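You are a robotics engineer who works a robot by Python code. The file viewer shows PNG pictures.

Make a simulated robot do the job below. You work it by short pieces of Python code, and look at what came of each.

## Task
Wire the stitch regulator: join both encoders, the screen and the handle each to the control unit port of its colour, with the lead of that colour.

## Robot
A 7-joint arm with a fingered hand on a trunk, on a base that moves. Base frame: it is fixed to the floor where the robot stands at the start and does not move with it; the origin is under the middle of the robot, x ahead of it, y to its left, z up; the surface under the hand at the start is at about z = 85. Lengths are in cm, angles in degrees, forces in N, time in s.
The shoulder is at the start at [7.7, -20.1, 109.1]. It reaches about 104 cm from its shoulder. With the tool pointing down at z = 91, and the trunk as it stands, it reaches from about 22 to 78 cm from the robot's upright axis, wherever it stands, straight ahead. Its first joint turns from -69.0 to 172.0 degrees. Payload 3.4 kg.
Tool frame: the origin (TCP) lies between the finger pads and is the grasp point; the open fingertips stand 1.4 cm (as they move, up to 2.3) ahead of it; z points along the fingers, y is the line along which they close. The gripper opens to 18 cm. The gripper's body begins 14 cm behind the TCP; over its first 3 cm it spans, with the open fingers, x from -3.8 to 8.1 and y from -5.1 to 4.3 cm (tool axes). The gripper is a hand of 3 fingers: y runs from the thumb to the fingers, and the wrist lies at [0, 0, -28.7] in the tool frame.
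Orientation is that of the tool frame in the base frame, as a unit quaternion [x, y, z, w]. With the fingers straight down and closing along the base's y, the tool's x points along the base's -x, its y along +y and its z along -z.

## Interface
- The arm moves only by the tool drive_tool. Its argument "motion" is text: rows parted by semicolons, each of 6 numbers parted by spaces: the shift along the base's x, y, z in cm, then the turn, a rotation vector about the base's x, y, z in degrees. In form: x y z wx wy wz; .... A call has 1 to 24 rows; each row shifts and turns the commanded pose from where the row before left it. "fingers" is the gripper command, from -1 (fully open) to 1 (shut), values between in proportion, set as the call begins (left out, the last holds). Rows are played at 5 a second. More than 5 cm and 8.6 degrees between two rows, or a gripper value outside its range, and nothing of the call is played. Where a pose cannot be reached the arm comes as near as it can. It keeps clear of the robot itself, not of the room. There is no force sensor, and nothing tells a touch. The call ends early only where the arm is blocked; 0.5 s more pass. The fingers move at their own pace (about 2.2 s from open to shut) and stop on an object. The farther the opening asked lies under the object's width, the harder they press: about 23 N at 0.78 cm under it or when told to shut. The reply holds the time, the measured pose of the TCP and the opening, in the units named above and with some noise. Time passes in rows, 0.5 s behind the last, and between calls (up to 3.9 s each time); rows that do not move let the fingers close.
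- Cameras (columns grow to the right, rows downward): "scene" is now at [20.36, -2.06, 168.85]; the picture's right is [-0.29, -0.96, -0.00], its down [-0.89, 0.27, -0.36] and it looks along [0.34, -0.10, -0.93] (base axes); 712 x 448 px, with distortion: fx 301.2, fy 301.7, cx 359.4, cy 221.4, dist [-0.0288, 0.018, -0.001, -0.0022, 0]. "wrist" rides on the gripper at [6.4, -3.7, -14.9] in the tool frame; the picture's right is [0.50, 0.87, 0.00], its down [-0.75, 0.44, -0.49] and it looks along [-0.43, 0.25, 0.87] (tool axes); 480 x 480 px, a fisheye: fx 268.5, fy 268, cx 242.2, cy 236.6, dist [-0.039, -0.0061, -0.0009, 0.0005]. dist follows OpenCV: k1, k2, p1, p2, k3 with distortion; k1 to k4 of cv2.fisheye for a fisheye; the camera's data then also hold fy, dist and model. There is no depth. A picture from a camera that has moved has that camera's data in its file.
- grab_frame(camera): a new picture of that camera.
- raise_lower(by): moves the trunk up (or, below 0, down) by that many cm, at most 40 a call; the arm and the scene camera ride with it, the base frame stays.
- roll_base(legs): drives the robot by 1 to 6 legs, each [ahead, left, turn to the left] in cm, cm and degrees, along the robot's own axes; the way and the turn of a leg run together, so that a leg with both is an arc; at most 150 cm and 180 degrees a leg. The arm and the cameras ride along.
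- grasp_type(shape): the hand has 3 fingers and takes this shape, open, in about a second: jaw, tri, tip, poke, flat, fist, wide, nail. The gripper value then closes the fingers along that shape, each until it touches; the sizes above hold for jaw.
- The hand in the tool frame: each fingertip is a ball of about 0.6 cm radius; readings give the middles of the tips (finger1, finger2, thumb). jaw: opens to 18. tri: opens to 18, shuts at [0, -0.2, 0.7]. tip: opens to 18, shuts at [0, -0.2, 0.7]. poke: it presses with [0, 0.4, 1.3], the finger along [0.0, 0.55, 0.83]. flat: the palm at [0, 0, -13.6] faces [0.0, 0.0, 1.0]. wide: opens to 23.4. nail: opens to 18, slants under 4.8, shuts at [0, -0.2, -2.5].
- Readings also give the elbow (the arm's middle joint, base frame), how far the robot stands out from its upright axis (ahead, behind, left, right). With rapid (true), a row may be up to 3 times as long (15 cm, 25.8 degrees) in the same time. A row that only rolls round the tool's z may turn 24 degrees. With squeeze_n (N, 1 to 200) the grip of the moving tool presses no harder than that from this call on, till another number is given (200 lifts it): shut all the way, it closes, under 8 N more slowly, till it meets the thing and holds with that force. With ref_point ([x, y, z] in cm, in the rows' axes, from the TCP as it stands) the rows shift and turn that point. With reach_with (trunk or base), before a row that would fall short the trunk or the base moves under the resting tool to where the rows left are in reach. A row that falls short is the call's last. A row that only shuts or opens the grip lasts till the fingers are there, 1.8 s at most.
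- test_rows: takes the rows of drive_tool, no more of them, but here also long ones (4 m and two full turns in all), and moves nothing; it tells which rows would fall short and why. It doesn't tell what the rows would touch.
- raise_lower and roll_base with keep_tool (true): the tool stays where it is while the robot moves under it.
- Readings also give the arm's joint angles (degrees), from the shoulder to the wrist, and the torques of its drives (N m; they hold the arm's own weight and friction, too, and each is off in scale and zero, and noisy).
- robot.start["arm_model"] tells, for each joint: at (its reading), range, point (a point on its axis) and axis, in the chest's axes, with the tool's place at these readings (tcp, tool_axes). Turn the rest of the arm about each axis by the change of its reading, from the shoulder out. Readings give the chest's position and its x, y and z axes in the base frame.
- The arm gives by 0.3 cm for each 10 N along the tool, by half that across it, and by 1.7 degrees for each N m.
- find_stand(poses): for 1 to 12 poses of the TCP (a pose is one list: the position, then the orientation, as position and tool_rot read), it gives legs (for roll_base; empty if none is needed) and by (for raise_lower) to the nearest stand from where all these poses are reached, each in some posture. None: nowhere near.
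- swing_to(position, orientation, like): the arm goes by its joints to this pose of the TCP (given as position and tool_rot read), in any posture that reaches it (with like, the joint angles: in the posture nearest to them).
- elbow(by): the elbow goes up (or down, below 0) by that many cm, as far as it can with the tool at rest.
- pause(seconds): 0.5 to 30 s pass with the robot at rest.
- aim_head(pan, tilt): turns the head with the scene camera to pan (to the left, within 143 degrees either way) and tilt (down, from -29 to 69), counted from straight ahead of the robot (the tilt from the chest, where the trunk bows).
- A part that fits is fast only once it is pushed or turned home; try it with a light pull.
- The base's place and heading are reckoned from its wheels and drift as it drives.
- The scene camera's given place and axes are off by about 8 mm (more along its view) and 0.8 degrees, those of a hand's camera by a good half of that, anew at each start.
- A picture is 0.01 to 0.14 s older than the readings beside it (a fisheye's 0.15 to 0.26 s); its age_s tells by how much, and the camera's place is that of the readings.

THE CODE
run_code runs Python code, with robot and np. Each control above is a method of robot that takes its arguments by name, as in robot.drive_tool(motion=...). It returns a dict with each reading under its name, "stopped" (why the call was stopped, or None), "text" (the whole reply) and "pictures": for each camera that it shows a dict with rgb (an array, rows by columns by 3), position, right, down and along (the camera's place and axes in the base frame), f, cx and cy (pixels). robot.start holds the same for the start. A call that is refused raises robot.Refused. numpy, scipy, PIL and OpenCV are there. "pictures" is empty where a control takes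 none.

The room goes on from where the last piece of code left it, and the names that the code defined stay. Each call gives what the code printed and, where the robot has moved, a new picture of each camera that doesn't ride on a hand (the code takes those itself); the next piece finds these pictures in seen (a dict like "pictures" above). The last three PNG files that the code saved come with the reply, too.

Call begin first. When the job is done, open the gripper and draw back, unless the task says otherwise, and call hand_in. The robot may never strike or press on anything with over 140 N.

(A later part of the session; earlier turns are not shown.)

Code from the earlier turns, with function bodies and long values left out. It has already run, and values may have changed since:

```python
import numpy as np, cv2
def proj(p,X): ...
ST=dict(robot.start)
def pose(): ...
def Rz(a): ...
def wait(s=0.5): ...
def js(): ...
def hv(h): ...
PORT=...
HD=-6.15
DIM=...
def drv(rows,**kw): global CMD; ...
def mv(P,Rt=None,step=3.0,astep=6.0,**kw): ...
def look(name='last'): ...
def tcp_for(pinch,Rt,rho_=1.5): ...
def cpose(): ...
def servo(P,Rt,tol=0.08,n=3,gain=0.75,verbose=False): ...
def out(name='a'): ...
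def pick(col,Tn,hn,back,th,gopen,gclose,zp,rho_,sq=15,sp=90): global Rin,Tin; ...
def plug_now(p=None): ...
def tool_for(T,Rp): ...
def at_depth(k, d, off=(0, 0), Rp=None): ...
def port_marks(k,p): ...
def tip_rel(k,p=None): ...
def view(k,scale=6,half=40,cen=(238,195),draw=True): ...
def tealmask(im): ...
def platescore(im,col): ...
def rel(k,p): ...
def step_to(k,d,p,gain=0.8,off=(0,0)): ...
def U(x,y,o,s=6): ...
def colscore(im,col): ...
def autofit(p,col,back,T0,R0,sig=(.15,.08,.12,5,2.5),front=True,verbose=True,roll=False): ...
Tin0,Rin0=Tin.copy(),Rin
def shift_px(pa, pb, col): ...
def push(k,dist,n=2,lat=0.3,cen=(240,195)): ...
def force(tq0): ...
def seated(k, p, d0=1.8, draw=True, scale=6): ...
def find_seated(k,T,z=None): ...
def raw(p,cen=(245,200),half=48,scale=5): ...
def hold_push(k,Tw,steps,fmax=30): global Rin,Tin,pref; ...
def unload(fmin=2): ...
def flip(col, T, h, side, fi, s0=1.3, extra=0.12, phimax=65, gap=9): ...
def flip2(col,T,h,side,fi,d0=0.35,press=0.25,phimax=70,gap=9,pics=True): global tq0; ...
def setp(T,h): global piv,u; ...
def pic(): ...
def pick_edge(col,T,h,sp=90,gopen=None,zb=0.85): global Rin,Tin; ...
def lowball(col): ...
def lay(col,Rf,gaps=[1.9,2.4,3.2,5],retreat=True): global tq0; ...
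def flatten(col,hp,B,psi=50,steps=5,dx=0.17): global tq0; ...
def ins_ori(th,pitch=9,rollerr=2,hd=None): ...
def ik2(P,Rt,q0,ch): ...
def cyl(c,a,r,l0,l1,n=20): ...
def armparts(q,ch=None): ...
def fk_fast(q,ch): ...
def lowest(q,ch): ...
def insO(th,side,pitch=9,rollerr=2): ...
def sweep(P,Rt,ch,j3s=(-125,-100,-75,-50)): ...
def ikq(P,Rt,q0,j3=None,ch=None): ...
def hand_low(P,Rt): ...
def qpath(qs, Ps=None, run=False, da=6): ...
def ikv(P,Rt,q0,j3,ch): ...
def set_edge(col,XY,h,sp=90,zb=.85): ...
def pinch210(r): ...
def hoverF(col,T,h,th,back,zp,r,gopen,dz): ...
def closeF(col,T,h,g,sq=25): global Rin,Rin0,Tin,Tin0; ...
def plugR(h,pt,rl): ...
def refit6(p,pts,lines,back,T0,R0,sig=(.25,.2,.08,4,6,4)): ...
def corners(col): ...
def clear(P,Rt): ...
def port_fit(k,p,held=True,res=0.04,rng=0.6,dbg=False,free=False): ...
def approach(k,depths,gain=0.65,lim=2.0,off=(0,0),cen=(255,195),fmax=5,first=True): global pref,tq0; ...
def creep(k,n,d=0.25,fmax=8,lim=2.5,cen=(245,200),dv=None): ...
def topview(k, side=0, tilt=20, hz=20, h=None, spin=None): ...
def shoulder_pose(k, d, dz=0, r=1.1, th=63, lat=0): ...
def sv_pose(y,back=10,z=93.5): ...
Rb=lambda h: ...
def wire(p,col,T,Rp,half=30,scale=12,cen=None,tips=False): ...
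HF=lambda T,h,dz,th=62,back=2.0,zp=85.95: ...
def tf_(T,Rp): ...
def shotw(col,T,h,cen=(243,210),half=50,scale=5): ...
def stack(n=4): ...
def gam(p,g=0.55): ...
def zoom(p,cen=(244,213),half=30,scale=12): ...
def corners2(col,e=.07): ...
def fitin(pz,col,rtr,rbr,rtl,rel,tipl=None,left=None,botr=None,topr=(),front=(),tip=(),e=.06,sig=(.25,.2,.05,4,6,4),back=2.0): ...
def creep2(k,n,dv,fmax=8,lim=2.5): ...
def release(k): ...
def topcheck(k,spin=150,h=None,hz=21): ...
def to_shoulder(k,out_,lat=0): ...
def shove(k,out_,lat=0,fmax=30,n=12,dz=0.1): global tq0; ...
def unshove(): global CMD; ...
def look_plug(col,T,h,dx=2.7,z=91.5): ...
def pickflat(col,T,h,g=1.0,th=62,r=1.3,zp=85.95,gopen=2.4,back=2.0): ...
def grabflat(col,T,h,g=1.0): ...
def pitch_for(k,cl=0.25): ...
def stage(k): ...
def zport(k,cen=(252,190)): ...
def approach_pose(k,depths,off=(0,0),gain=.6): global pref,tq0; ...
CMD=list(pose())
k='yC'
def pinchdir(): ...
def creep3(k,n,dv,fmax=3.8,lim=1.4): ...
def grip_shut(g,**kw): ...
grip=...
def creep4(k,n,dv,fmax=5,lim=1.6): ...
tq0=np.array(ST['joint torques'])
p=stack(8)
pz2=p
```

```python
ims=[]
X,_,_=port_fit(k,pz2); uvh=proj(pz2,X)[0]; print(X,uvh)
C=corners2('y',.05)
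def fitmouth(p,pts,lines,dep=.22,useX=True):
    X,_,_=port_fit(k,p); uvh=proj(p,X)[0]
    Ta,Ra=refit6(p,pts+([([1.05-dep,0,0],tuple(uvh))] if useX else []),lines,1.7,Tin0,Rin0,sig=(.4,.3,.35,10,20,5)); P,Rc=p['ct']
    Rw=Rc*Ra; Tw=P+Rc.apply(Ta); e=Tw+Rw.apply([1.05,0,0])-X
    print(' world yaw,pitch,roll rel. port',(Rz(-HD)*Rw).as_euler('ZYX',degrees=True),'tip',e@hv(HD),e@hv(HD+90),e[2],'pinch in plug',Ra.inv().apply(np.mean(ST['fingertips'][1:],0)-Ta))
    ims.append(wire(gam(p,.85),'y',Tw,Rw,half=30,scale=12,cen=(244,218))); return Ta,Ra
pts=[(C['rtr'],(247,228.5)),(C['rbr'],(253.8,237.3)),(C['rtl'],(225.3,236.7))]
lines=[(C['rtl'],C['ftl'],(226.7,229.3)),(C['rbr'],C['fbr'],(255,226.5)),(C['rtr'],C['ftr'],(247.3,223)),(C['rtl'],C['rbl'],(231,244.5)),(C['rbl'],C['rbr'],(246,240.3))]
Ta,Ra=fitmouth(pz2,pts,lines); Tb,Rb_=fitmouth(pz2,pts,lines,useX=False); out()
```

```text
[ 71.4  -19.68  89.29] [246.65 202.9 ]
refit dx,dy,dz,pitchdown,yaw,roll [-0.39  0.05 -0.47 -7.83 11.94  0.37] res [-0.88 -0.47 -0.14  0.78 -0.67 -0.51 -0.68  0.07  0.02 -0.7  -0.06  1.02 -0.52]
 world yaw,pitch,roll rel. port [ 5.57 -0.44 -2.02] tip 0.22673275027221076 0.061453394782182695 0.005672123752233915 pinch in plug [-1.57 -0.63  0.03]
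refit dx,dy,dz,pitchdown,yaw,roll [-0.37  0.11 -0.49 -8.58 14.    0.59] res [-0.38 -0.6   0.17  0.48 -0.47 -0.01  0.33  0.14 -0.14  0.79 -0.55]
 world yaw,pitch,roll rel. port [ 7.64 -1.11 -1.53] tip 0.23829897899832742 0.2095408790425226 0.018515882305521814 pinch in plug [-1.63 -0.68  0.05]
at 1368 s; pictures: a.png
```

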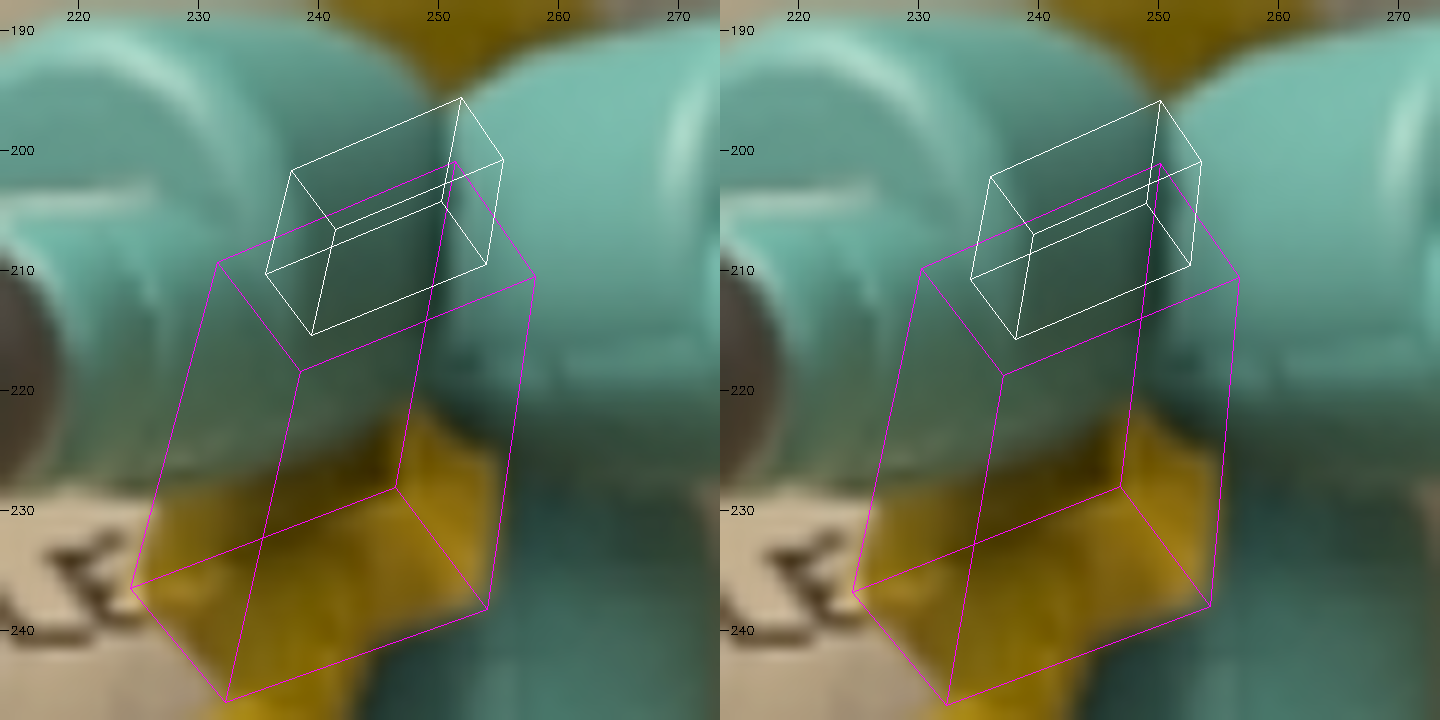

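```python
ims=[]
Tin,Rin=Ta,Ra; pref=pz2
p=creep4(k,2,hv(HD+90)*.15,fmax=12,lim=4); pref=p
p=creep4(k,5,hv(HD)*.16+hv(HD+90)*.04+np.array([0,0,.01]),fmax=19.5,lim=3); print(ST['fingertips']); out()
```

```text
tip [ 0.19  0.08 -0.09] rel [0.07 0.02] F [ 4.03  2.26 -0.01] slip [ 0.   -0.25] 0.99 gap 0.9
tip [ 0.18  0.06 -0.02] rel [0.11 0.02] F [ 4.86  3.38 -0.58] slip [ 0.  -0.5] 0.98 gap 0.9
tip [ 0.19  0.08 -0.03] rel [0.14 0.02] F [ 9.13  6.1  -0.92] slip [0. 0.] 0.99 gap 0.91
tip [ 0.31  0.15 -0.07] rel [ 0.19 -0.03] F [14.25  7.62 -1.22] slip [0.  0.5] 0.99 gap 0.91
tip [ 0.34  0.28 -0.05] rel [0.17 0.01] F [16.2   7.48 -0.03] slip [-0.25  1.  ] 0.99 gap 0.93
tip [ 0.35  0.26 -0.05] rel [0.15 0.01] F [16.18  6.87 -0.06] slip [-0.25  1.  ] 0.99 gap 0.94
tip [ 0.51  0.07 -0.08] rel [ 0.21 -0.06] F [18.14  8.22  0.37] slip [-0.25  1.75] 0.98 gap 0.96
[[0.1, 0.27, 0.37], [-0.81, 1.13, 0.77], [0.08, -0.38, 0.39]]
at 1375 s; pictures: scene, a.png
```

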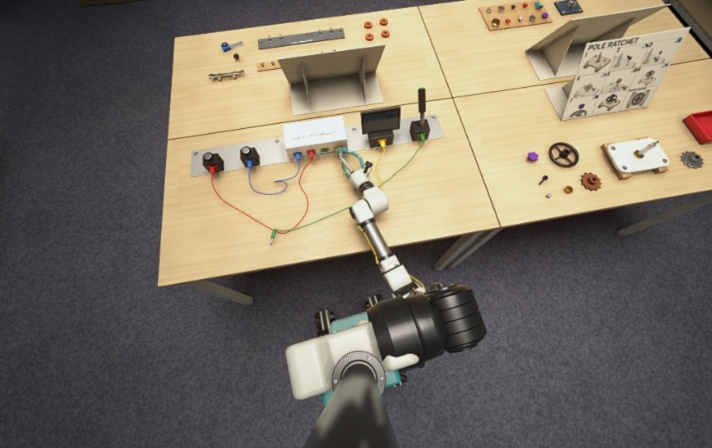

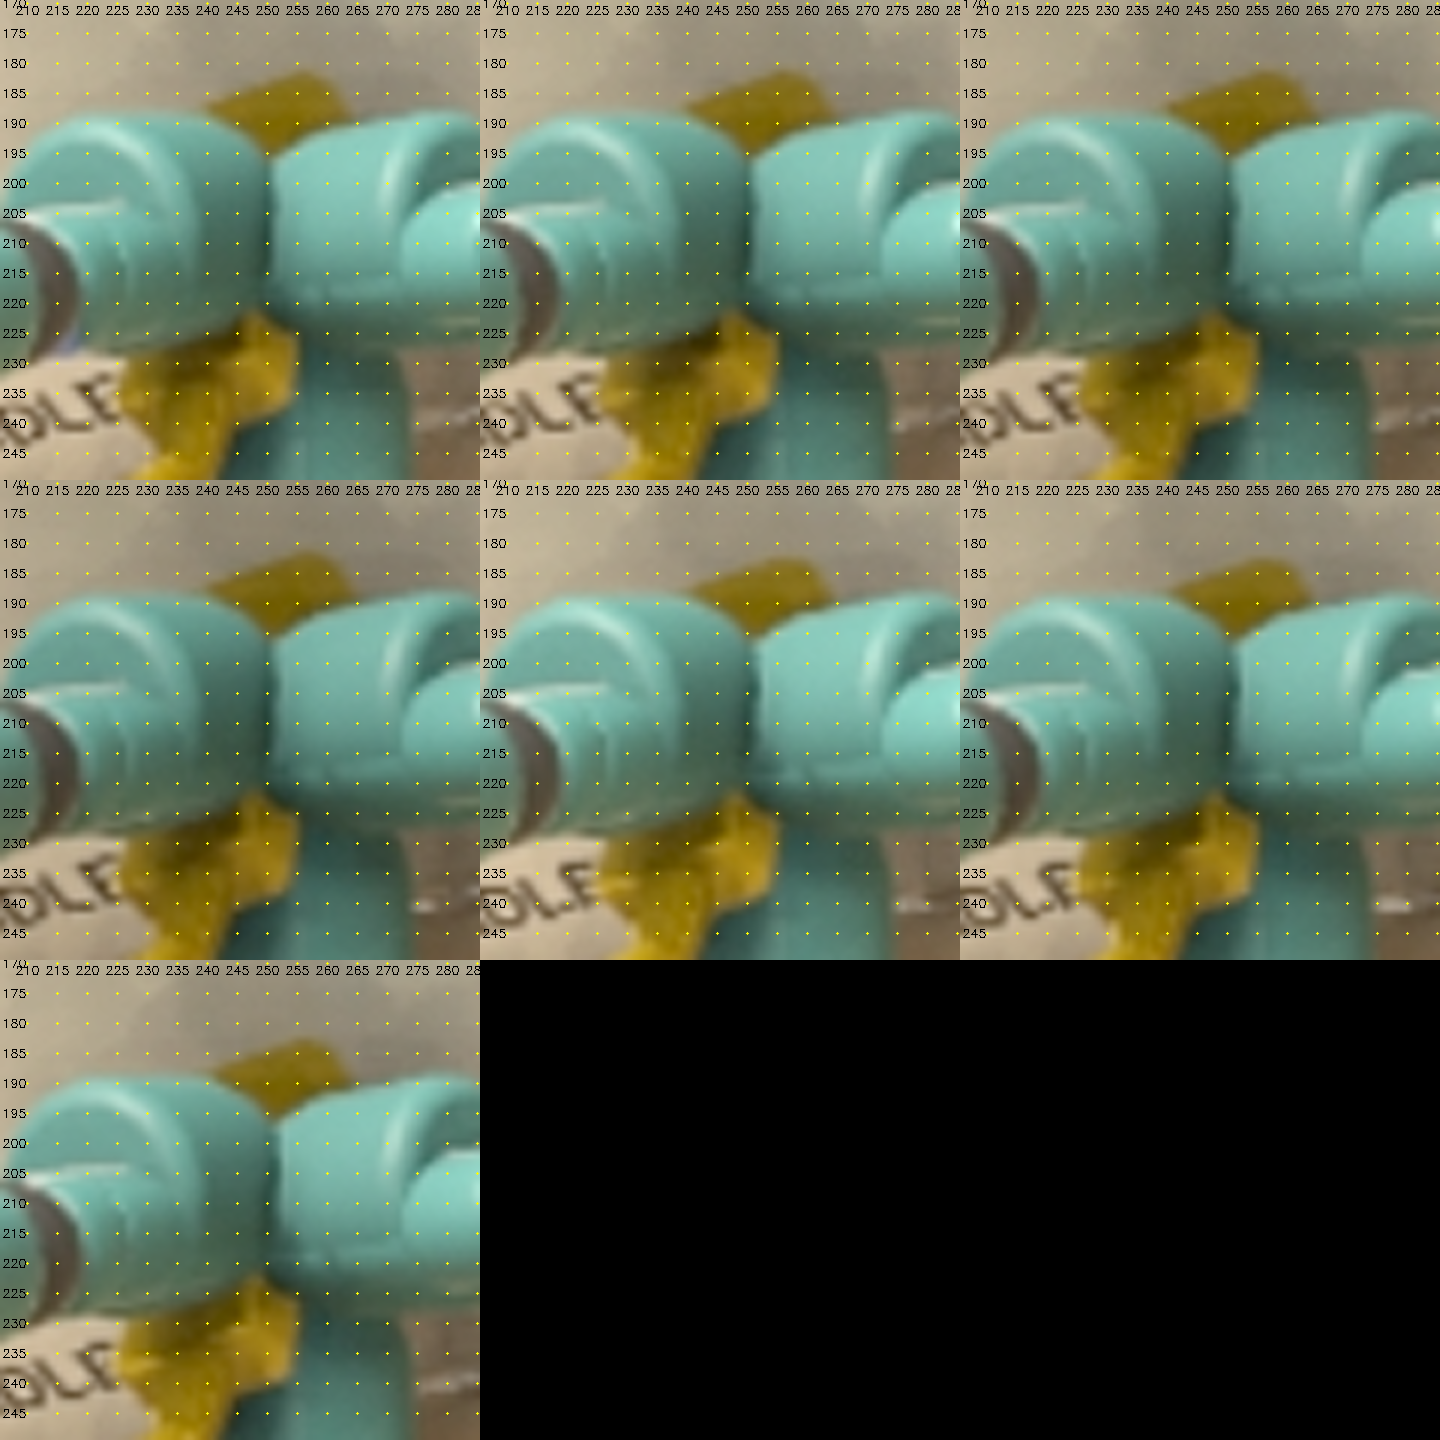

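```python
ims=[]
def st(tag=''):
    wait(.5); p=look(); F=force(tq0); sp,vv=shift_px(pref,p,k[0]); T,Rw=plug_now(p)
    print(tag,'tip',tip_rel(k,p),'F',F,'slip',sp,'ypr',(Rz(-HD)*Rw).as_euler('ZYX',degrees=True)); return p,F
drv([np.r_[-hv(HD)*.2-hv(HD+90)*.17,0,0,0]]*2); p,F=st('eased')
def turn_about(X,deg,n=2):
    Rd=Rz(deg); Pn=X+Rd.apply(CMD[0]-X); mv(Pn,Rd*CMD[1],step=.2,astep=abs(deg)/n)
for i in range(3):
    T,Rw=plug_now(p); X=T+Rw.apply([.9,0,0])+(CMD[0]-p['ct'][0])
    turn_about(X,-2.0); p,F=st('turn')
    dl=-(F[1]-.12*F[0])/22; 
    if abs(dl)>.05: drv([np.r_[hv(HD+90)*np.clip(dl,-.2,.2),0,0,0]]); p,F=st(' side')
ims.append(zoom(gam(p,.75),cen=(246,210),half=40,scale=6)); js(); print(ST['fingertips']); out()
```

```text
eased tip [ 0.29  0.06 -0.05] F [12.1   4.38  0.5 ] slip [-0.5  1. ] ypr [ 5.52 -0.22 -2.06]
turn tip [ 0.44 -0.02 -0.05] F [11.09  5.29  0.46] slip [0. 1.] ypr [ 3.82 -0.4  -2.22]
 side tip [ 0.47  0.04 -0.1 ] F [12.73  3.71  0.47] slip [-0.25  1.5 ] ypr [ 3.93 -0.32 -2.16]
turn tip [ 0.42 -0.04 -0.02] F [11.47  4.96  0.15] slip [0.  1.5] ypr [ 1.75 -0.21 -2.47]
 side tip [ 0.43 -0.06 -0.01] F [8.69 2.96 2.27] slip [-0.25  1.75] ypr [ 1.81 -0.11 -2.44]
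turn tip [ 0.41 -0.1   0.18] F [9.52 5.31 0.97] slip [0.25 2.  ] ypr [-0.01 -0.25 -2.34]
 side tip [ 0.41 -0.13  0.18] F [7.18 3.75 1.83] slip [0.25 1.75] ypr [ 0.03 -0.24 -2.32]
[68.43, -20.41, 90.04] [6.7, -8.0, -4.5, 87.6, 2.5, -12.7, 139.1] [3.87, -20.29, 95.74] [-5.17, -5.93, 133.04]
[[0.1, 0.22, 0.4], [-0.76, 0.92, 0.74], [0.08, -0.38, 0.39]]
at 1383 s; pictures: scene, a.png
```

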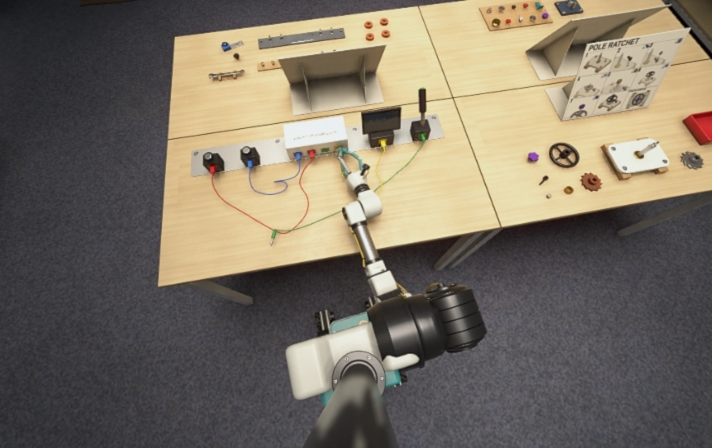

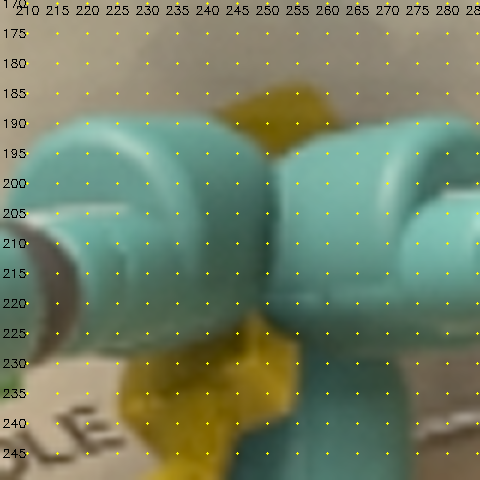

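```python
ims=[]
pref=p
p=creep4(k,6,hv(HD)*.17+hv(HD+90)*.02+np.array([0,0,-.02]),fmax=20.5,lim=3); print(ST['fingertips']); out()
```

```text
tip [ 0.46 -0.15 -0.03] rel [-0.17  0.01] F [13.1   4.9   0.25] slip [0.5  0.75] 0.99 gap 0.94
tip [ 0.52 -0.08 -0.01] rel [-0.14  0.02] F [12.81  4.21  1.69] slip [0.25 0.75] 0.99 gap 0.94
tip [ 0.82 -0.3  -0.12] rel [-0.27 -0.03] F [12.83  7.63  0.11] slip [1.5 2. ] 0.95 gap 1.0
tip [ 0.83 -0.39 -0.01] rel [-0.33  0.04] F [15.76  7.83 -0.19] slip [2.25 2.75] 0.93 gap 1.01
stop
[[0.11, 0.36, 0.43], [-0.74, 1.01, 0.77], [0.08, -0.38, 0.39]]
at 1388 s; pictures: scene, a.png
```

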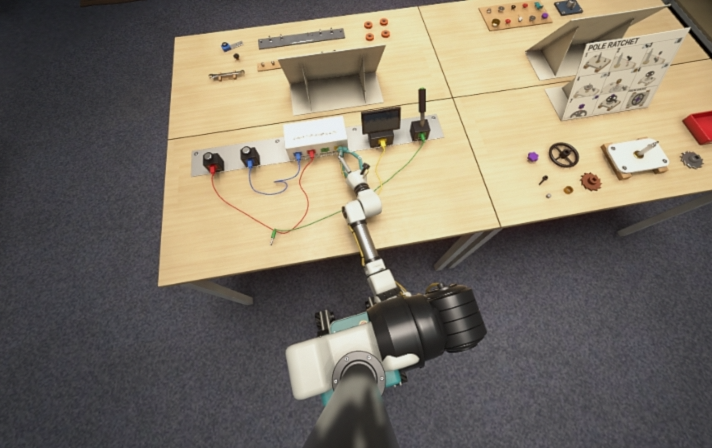

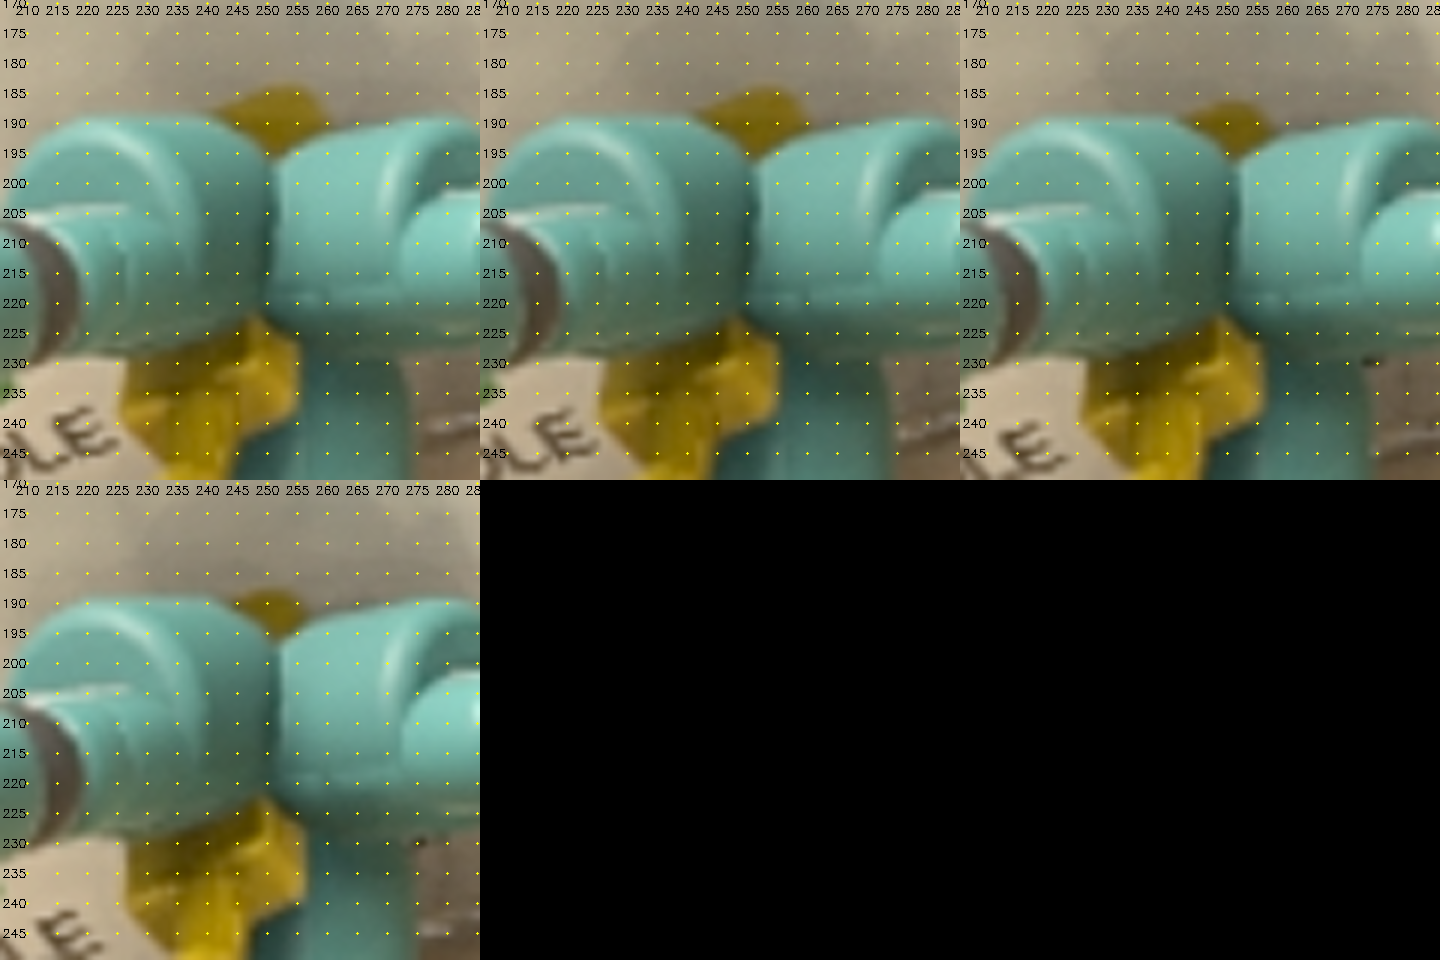

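```python
ims=[]
drv([np.r_[-hv(HD)*.17,0,0,0]]*2); p,F=st('eased'); pz2=stack(8)
ims=[zoom(gam(pz2,.85),cen=(244,222)),wire(gam(pz2,.85),'y',*plug_now(pz2),half=30,scale=12,cen=(244,222))]; out(); print(ST['fingertips'])
```

```text
eased tip [ 0.79 -0.38 -0.01] F [9.73 6.71 0.16] slip [2. 2.] ypr [-0.45 -0.59 -2.08]
[[0.11, 0.36, 0.43], [-0.74, 1.01, 0.77], [0.08, -0.38, 0.39]]
at 1389 s; pictures: scene, a.png
```

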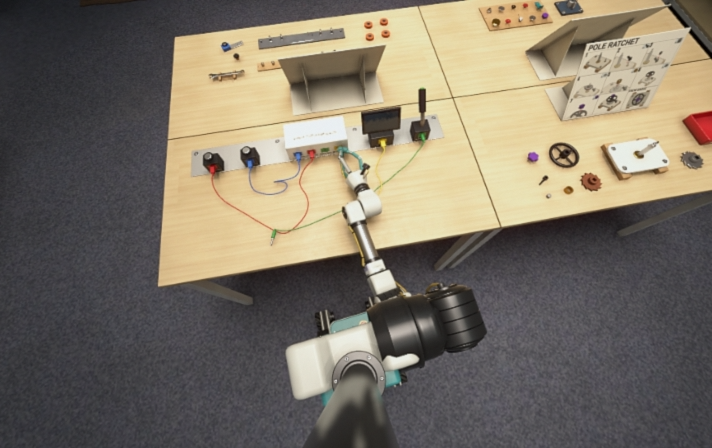

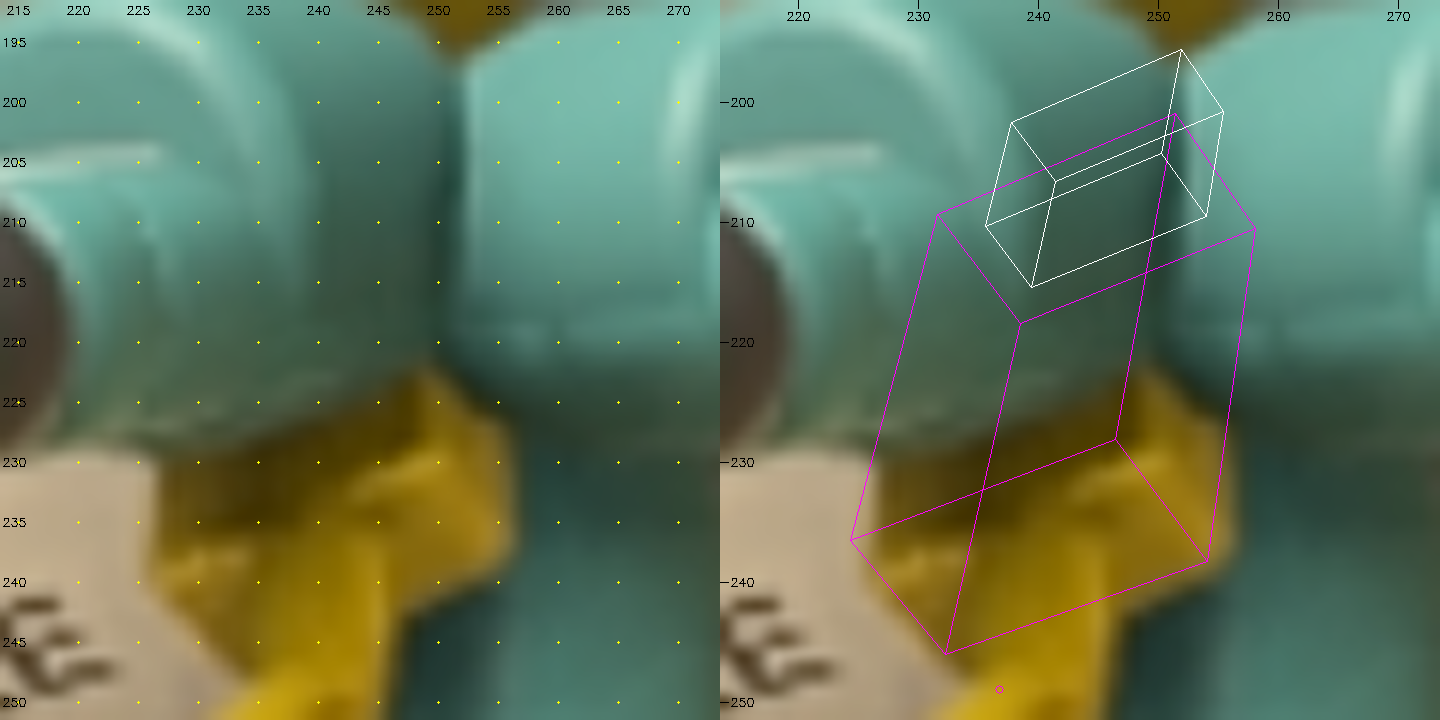

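```python
ims=[]
import inspect
ims=[]
p,F=st('now'); js()
ims.append(zoom(gam(p,.75),cen=(244,222),half=30,scale=12)); ims.append(cv2.resize(p['rgb'],(720,720)))
out()
print(ST['finger_gap'], ST['fingertips'])
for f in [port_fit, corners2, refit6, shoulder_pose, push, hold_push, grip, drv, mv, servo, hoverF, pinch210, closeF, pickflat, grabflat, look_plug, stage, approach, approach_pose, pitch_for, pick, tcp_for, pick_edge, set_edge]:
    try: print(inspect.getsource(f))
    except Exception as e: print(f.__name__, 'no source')
```

```text
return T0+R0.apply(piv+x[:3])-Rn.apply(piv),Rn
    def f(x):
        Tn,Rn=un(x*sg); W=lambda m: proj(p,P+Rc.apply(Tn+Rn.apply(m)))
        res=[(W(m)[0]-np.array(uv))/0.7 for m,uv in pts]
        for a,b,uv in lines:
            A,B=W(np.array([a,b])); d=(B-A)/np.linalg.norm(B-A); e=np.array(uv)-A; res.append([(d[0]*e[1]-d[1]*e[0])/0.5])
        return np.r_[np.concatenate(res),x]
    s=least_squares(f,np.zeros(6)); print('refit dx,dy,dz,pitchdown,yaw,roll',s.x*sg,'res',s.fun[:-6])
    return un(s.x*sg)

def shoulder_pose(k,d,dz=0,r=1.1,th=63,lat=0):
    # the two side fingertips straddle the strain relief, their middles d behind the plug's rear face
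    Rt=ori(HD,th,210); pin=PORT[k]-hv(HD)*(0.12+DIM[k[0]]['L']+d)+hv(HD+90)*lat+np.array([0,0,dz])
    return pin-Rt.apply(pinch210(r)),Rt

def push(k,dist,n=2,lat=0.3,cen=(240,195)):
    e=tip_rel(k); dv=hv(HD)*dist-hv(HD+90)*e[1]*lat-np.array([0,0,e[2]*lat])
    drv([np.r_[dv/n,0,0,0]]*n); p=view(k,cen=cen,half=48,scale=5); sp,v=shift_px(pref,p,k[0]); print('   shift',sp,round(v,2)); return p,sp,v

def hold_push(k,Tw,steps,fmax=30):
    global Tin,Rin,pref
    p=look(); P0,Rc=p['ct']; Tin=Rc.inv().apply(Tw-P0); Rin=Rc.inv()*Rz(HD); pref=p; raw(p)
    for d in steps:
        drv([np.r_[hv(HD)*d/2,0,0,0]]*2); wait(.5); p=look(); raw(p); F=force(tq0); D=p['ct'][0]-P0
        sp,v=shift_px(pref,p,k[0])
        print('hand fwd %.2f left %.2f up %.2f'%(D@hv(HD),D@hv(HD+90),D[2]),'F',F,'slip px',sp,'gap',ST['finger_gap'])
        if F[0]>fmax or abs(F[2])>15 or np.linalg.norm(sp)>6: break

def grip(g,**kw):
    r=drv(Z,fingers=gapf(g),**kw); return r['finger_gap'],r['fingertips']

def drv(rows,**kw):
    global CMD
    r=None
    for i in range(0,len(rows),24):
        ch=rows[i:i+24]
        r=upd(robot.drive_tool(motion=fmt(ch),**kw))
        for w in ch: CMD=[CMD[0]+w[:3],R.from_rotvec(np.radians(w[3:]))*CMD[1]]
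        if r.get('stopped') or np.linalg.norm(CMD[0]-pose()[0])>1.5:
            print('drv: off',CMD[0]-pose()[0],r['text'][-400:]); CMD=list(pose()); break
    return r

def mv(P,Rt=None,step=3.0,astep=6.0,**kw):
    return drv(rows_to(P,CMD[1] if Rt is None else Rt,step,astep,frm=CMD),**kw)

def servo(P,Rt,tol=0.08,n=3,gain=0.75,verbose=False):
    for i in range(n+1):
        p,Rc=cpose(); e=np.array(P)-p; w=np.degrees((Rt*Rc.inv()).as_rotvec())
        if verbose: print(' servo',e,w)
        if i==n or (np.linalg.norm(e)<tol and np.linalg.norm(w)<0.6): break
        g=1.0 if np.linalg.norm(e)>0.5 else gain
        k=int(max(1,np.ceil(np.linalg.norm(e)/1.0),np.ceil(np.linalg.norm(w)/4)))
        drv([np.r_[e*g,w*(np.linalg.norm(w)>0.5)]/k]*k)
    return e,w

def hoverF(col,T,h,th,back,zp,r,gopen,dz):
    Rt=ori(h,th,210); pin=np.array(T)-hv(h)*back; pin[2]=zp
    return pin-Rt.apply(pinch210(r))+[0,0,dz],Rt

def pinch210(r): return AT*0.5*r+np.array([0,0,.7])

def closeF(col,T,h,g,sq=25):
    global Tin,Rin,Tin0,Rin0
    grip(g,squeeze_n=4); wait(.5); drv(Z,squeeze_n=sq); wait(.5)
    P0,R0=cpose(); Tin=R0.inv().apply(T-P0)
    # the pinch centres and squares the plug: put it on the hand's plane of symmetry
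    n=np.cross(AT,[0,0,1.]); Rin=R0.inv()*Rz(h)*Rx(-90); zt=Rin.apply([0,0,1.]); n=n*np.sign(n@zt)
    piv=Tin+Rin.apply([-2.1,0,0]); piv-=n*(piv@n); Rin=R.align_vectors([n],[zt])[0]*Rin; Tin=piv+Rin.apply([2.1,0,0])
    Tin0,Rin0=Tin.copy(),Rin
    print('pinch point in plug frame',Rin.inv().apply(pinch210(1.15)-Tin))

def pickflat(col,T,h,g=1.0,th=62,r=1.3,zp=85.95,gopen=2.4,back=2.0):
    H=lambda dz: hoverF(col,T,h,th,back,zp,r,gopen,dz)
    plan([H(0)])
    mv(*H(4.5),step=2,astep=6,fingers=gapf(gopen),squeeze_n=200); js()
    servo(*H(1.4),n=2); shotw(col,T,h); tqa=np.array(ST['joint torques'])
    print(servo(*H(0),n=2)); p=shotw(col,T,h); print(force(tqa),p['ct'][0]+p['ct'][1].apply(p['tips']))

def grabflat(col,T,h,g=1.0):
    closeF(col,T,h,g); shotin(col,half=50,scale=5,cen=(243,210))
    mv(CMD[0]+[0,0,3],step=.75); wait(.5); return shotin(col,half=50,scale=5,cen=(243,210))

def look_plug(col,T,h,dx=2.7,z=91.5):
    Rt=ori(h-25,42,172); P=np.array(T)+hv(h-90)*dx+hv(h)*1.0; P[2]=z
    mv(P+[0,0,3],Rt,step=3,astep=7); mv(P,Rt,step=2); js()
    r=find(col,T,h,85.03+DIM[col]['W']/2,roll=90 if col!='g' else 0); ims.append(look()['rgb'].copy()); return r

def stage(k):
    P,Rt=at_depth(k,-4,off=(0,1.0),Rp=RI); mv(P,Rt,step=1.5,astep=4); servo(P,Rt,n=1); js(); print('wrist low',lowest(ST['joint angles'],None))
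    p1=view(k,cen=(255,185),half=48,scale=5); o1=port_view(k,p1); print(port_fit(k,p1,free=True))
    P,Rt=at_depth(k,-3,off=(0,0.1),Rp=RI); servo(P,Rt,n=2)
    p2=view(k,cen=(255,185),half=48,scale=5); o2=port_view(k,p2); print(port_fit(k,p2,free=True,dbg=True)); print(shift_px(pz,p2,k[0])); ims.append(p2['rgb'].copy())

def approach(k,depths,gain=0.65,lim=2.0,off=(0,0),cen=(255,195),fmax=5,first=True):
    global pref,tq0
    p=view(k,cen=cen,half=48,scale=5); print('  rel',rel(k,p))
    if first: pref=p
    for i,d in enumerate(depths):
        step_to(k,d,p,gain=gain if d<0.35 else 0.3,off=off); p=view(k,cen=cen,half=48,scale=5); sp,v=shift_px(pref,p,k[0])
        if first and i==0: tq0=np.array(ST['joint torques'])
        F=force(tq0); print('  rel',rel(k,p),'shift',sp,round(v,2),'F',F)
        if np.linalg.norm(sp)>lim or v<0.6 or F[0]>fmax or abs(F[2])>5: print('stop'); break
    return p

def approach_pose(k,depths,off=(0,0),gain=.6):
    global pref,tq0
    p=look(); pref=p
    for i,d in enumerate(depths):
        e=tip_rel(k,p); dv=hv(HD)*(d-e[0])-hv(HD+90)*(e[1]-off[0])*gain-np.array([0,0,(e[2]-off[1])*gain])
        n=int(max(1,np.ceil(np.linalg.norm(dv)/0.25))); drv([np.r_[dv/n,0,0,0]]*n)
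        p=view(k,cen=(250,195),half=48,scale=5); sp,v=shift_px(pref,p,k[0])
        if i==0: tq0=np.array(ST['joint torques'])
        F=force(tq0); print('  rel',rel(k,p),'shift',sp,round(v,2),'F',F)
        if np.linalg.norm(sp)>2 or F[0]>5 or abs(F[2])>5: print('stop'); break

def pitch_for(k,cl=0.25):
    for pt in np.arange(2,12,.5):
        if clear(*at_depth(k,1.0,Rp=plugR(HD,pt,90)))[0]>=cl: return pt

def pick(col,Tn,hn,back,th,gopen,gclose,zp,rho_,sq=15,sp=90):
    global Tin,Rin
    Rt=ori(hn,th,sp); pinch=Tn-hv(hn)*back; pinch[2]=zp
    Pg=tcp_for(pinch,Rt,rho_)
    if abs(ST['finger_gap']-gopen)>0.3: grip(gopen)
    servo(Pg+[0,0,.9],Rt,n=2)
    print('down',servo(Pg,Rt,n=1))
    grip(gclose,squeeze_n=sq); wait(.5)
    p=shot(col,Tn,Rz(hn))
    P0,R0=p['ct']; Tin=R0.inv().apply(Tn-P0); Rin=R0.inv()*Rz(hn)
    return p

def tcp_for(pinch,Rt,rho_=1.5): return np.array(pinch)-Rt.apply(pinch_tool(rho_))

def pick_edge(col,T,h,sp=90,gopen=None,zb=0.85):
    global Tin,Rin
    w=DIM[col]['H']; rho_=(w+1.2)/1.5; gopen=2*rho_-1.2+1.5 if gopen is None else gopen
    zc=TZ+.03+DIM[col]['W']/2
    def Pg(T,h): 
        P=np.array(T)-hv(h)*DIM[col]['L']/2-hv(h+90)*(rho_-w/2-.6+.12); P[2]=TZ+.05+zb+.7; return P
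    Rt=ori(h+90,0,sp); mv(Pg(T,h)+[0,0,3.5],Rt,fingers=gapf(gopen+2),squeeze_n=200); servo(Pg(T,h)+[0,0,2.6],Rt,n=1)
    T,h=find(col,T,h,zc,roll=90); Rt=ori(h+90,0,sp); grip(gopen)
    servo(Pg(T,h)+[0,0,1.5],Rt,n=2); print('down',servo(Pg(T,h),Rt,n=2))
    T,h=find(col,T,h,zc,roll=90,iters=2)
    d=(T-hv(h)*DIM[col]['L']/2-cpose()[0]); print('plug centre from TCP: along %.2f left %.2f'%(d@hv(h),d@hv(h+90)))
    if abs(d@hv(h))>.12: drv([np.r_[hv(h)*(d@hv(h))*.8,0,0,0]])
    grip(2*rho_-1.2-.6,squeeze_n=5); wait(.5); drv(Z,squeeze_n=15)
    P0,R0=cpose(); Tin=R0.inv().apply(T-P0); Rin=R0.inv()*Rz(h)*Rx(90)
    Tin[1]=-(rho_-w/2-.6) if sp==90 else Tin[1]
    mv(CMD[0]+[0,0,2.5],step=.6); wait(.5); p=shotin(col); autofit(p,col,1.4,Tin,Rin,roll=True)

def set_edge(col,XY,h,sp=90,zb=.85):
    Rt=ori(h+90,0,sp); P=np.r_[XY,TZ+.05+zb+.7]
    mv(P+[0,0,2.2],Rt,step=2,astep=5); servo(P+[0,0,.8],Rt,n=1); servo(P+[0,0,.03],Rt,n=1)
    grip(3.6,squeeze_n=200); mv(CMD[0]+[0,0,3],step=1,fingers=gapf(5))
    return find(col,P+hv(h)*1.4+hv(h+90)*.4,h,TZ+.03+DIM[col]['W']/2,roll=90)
at 1390 s; pictures: scene, a.png
```

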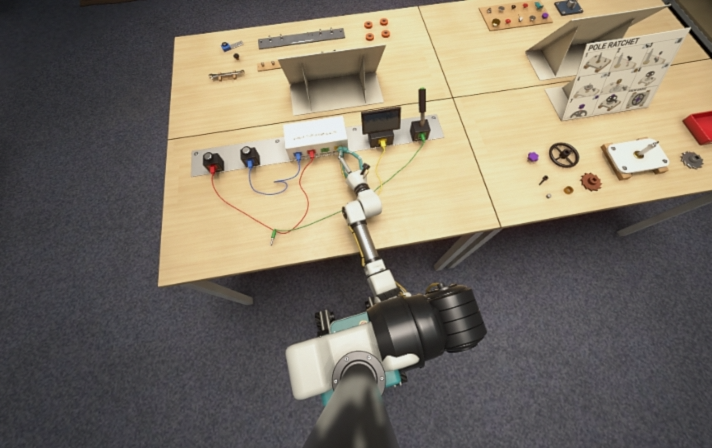

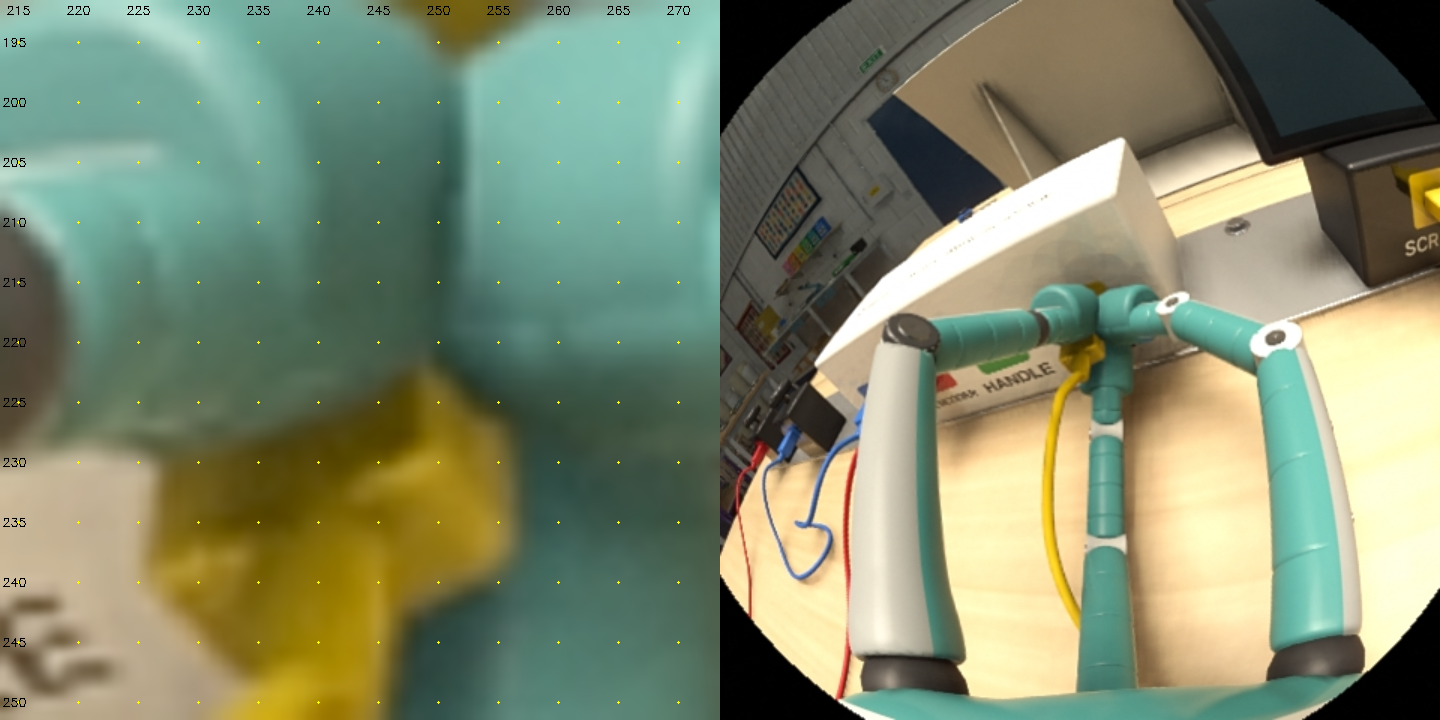

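```python
ims=[]
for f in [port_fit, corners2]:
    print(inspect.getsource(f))
print(DIM)
C=corners2('y',.05); print(C)
print(ST['finger_gap'], force(tq0), tip_rel(k,p), CMD[0], pose()[0])
print(np.mean(np.abs(p['rgb'][200:260,215:275].astype(float)-pz2['rgb'][200:260,215:275])))
```

```text
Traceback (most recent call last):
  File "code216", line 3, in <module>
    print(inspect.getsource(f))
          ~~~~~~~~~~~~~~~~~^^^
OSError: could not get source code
at 1390 s; pictures: none, as the robot has not moved
```

```python
ims=[]
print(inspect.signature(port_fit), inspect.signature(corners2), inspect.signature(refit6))
print(DIM)
C=corners2('y',.05); print(C)
print(ST['finger_gap'], force(tq0), tip_rel(k,p), CMD[0], pose()[0])
print(np.mean(np.abs(p['rgb'][200:260,215:275].astype(float)-pz2['rgb'][200:260,215:275])))
print(port_fit(k,p))
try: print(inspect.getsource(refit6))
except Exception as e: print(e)
```

```text
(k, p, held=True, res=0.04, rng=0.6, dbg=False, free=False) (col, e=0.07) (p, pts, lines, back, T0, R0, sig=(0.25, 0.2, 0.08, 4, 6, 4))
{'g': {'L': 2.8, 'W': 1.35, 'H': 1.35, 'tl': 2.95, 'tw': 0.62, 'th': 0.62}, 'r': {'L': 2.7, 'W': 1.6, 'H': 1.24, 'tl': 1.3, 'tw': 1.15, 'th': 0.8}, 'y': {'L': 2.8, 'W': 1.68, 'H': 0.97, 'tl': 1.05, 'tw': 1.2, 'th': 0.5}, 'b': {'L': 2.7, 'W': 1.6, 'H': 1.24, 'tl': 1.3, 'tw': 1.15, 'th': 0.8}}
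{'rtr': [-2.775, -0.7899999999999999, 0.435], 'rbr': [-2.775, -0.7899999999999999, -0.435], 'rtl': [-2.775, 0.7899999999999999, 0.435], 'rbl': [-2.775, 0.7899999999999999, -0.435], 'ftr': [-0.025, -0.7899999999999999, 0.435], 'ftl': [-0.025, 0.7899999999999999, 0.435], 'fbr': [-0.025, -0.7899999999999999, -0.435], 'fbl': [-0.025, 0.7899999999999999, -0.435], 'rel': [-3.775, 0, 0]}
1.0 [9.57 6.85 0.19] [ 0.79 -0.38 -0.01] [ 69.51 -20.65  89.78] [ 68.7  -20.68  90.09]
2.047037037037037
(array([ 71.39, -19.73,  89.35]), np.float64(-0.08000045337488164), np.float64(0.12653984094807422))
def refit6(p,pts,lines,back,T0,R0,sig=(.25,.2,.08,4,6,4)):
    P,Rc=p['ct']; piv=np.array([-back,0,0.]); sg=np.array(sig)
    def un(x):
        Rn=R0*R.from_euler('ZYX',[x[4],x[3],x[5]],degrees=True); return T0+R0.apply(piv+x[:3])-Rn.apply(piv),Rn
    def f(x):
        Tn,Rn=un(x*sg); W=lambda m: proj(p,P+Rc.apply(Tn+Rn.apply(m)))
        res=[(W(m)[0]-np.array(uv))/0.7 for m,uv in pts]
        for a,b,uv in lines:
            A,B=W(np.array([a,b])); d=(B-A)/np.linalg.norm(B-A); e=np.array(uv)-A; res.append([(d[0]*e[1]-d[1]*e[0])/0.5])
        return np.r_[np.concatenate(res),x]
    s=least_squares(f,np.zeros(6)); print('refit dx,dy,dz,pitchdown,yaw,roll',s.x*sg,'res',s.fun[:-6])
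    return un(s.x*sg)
at 1390 s; pictures: none, as the robot has not moved
```

```python
ims=[]
pts=[(C['rtr'],(249.3,230)),(C['rbr'],(256,238.5)),(C['rtl'],(226,239.5))]
lines=[(C['rtl'],C['ftl'],(226.6,230.5)),(C['rbr'],C['fbr'],(256,228)),(C['rtr'],C['ftr'],(248.5,224)),(C['rtl'],C['rbl'],(233,247.5)),(C['rbl'],C['rbr'],(248,242))]
for dep,useX in [(.45,True),(.45,False)]:
    Ta,Ra=fitmouth(p,pts,lines,dep=dep,useX=useX)
out()
```

```text
refit dx,dy,dz,pitchdown,yaw,roll [-0.65 -0.02 -0.53 -7.42 20.51  0.14] res [-0.7  -1.49 -0.11  0.51  0.39 -0.12  0.16 -0.53 -0.93  1.25 -0.43 -0.31 -0.71]
 world yaw,pitch,roll rel. port [ 8.03  0.1  -1.21] tip 0.4967620472226501 0.06401192727102464 -0.005504161575984767 pinch in plug [-1.45 -0.76  0.06]
refit dx,dy,dz,pitchdown,yaw,roll [ -0.73  -0.15  -0.38 -12.12  17.45   0.5 ] res [-0.75 -0.45 -0.03  0.53  0.13 -0.18 -0.4   0.86 -0.43  0.52 -0.23]
 world yaw,pitch,roll rel. port [ 5.13 -4.68 -1.25] tip 0.41337736335698544 -0.18009841717752012 0.38574171124929535 pinch in plug [-1.33 -0.64 -0.13]
at 1390 s; pictures: a.png
```

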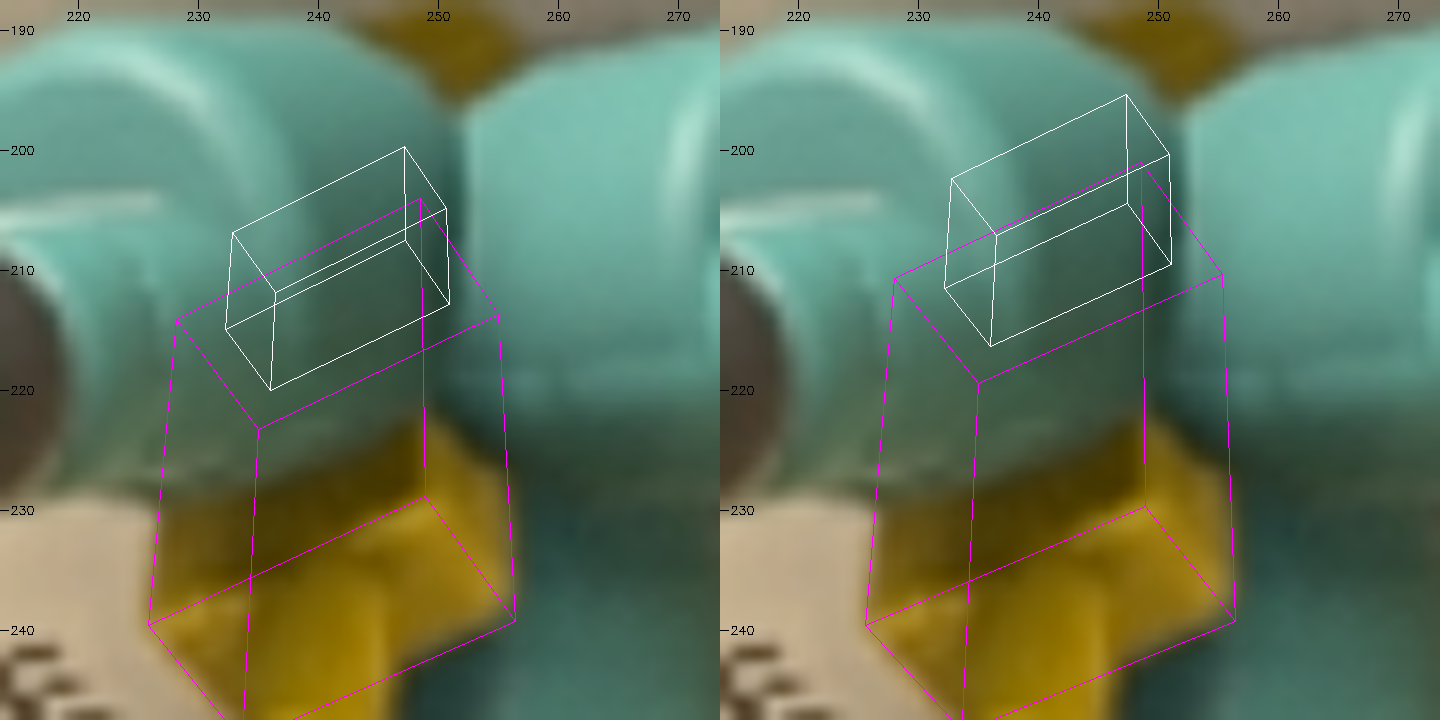

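```python
ims=[]
X=PORT[k]+hv(HD)*.3
pref=look()
turn_about(X+(CMD[0]-cpose()[0]),-3); p,F=st('t1'); ims.append(zoom(gam(p,.75),cen=(244,222),half=30,scale=8))
turn_about(X+(CMD[0]-cpose()[0]),-3); p,F=st('t2'); ims.append(zoom(gam(p,.75),cen=(244,222),half=30,scale=8))
print(ST['finger_gap'],CMD[0]-cpose()[0])
out()
```

```text
t1 tip [ 0.83 -0.39 -0.  ] F [9.23 8.71 0.39] slip [0.25 0.  ] ypr [-3.26 -0.6  -2.34]
t2 tip [ 0.65 -0.48  0.02] F [4.5  9.69 3.27] slip [0.25 0.  ] ypr [-6.23 -0.31 -1.94]
0.99 [ 0.69  0.14 -0.19]
at 1392 s; pictures: scene, a.png
```

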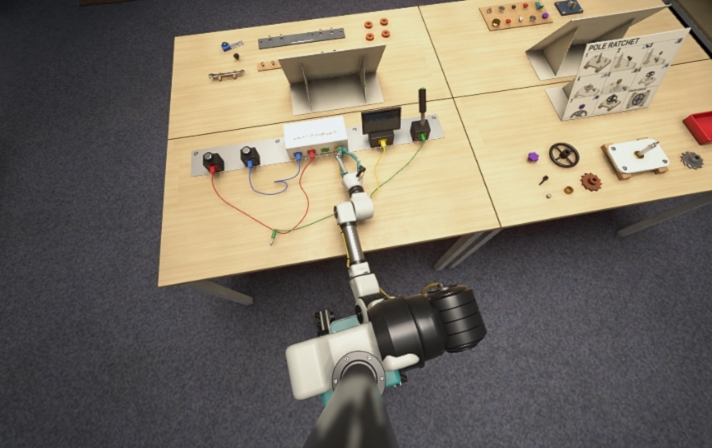

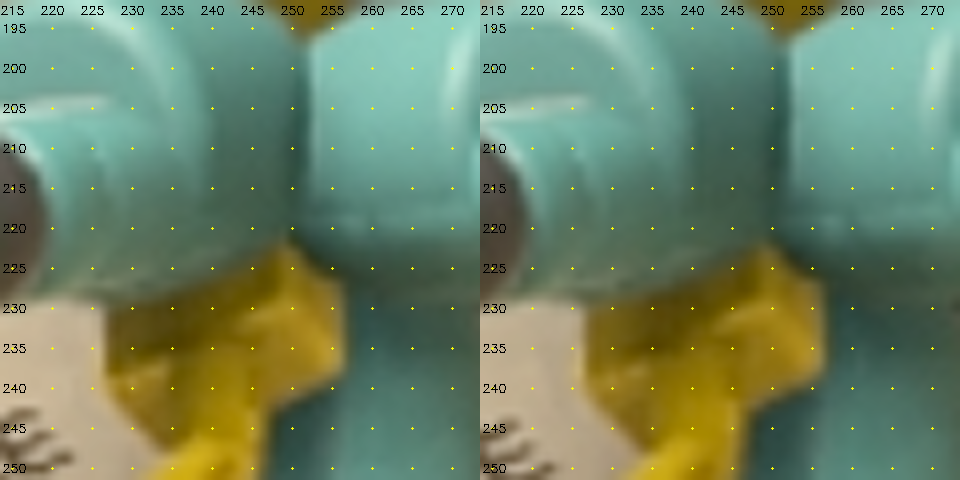

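```python
ims=[]
p=creep4(k,5,hv(HD)*.2+hv(HD+90)*.02,fmax=18,lim=2.0)
print(CMD[0]-cpose()[0])
out()
```

```text
tip [ 0.67 -0.45 -0.01] rel [-0.41  0.09] F [11.37 10.57  0.49] slip [0.25 0.  ] 0.99 gap 1.0
tip [ 0.82 -0.47 -0.06] rel [-0.39  0.02] F [10.8  10.83  0.62] slip [0.25 0.25] 0.99 gap 1.0
tip [ 0.97 -0.5   0.02] rel [-0.38 -0.01] F [13.48 11.98  0.76] slip [0.75 0.75] 0.98 gap 0.99
tip [ 1.33 -0.41  0.05] rel [-0.33  0.05] F [12.48 10.76  0.71] slip [0.   0.75] 0.98 gap 0.99
tip [ 1.19 -0.45  0.07] rel [-0.38  0.18] F [17.71 11.57  0.77] slip [0. 1.] 0.97 gap 1.0
[ 1.16  0.16 -0.24]
at 1398 s; pictures: scene, a.png
```

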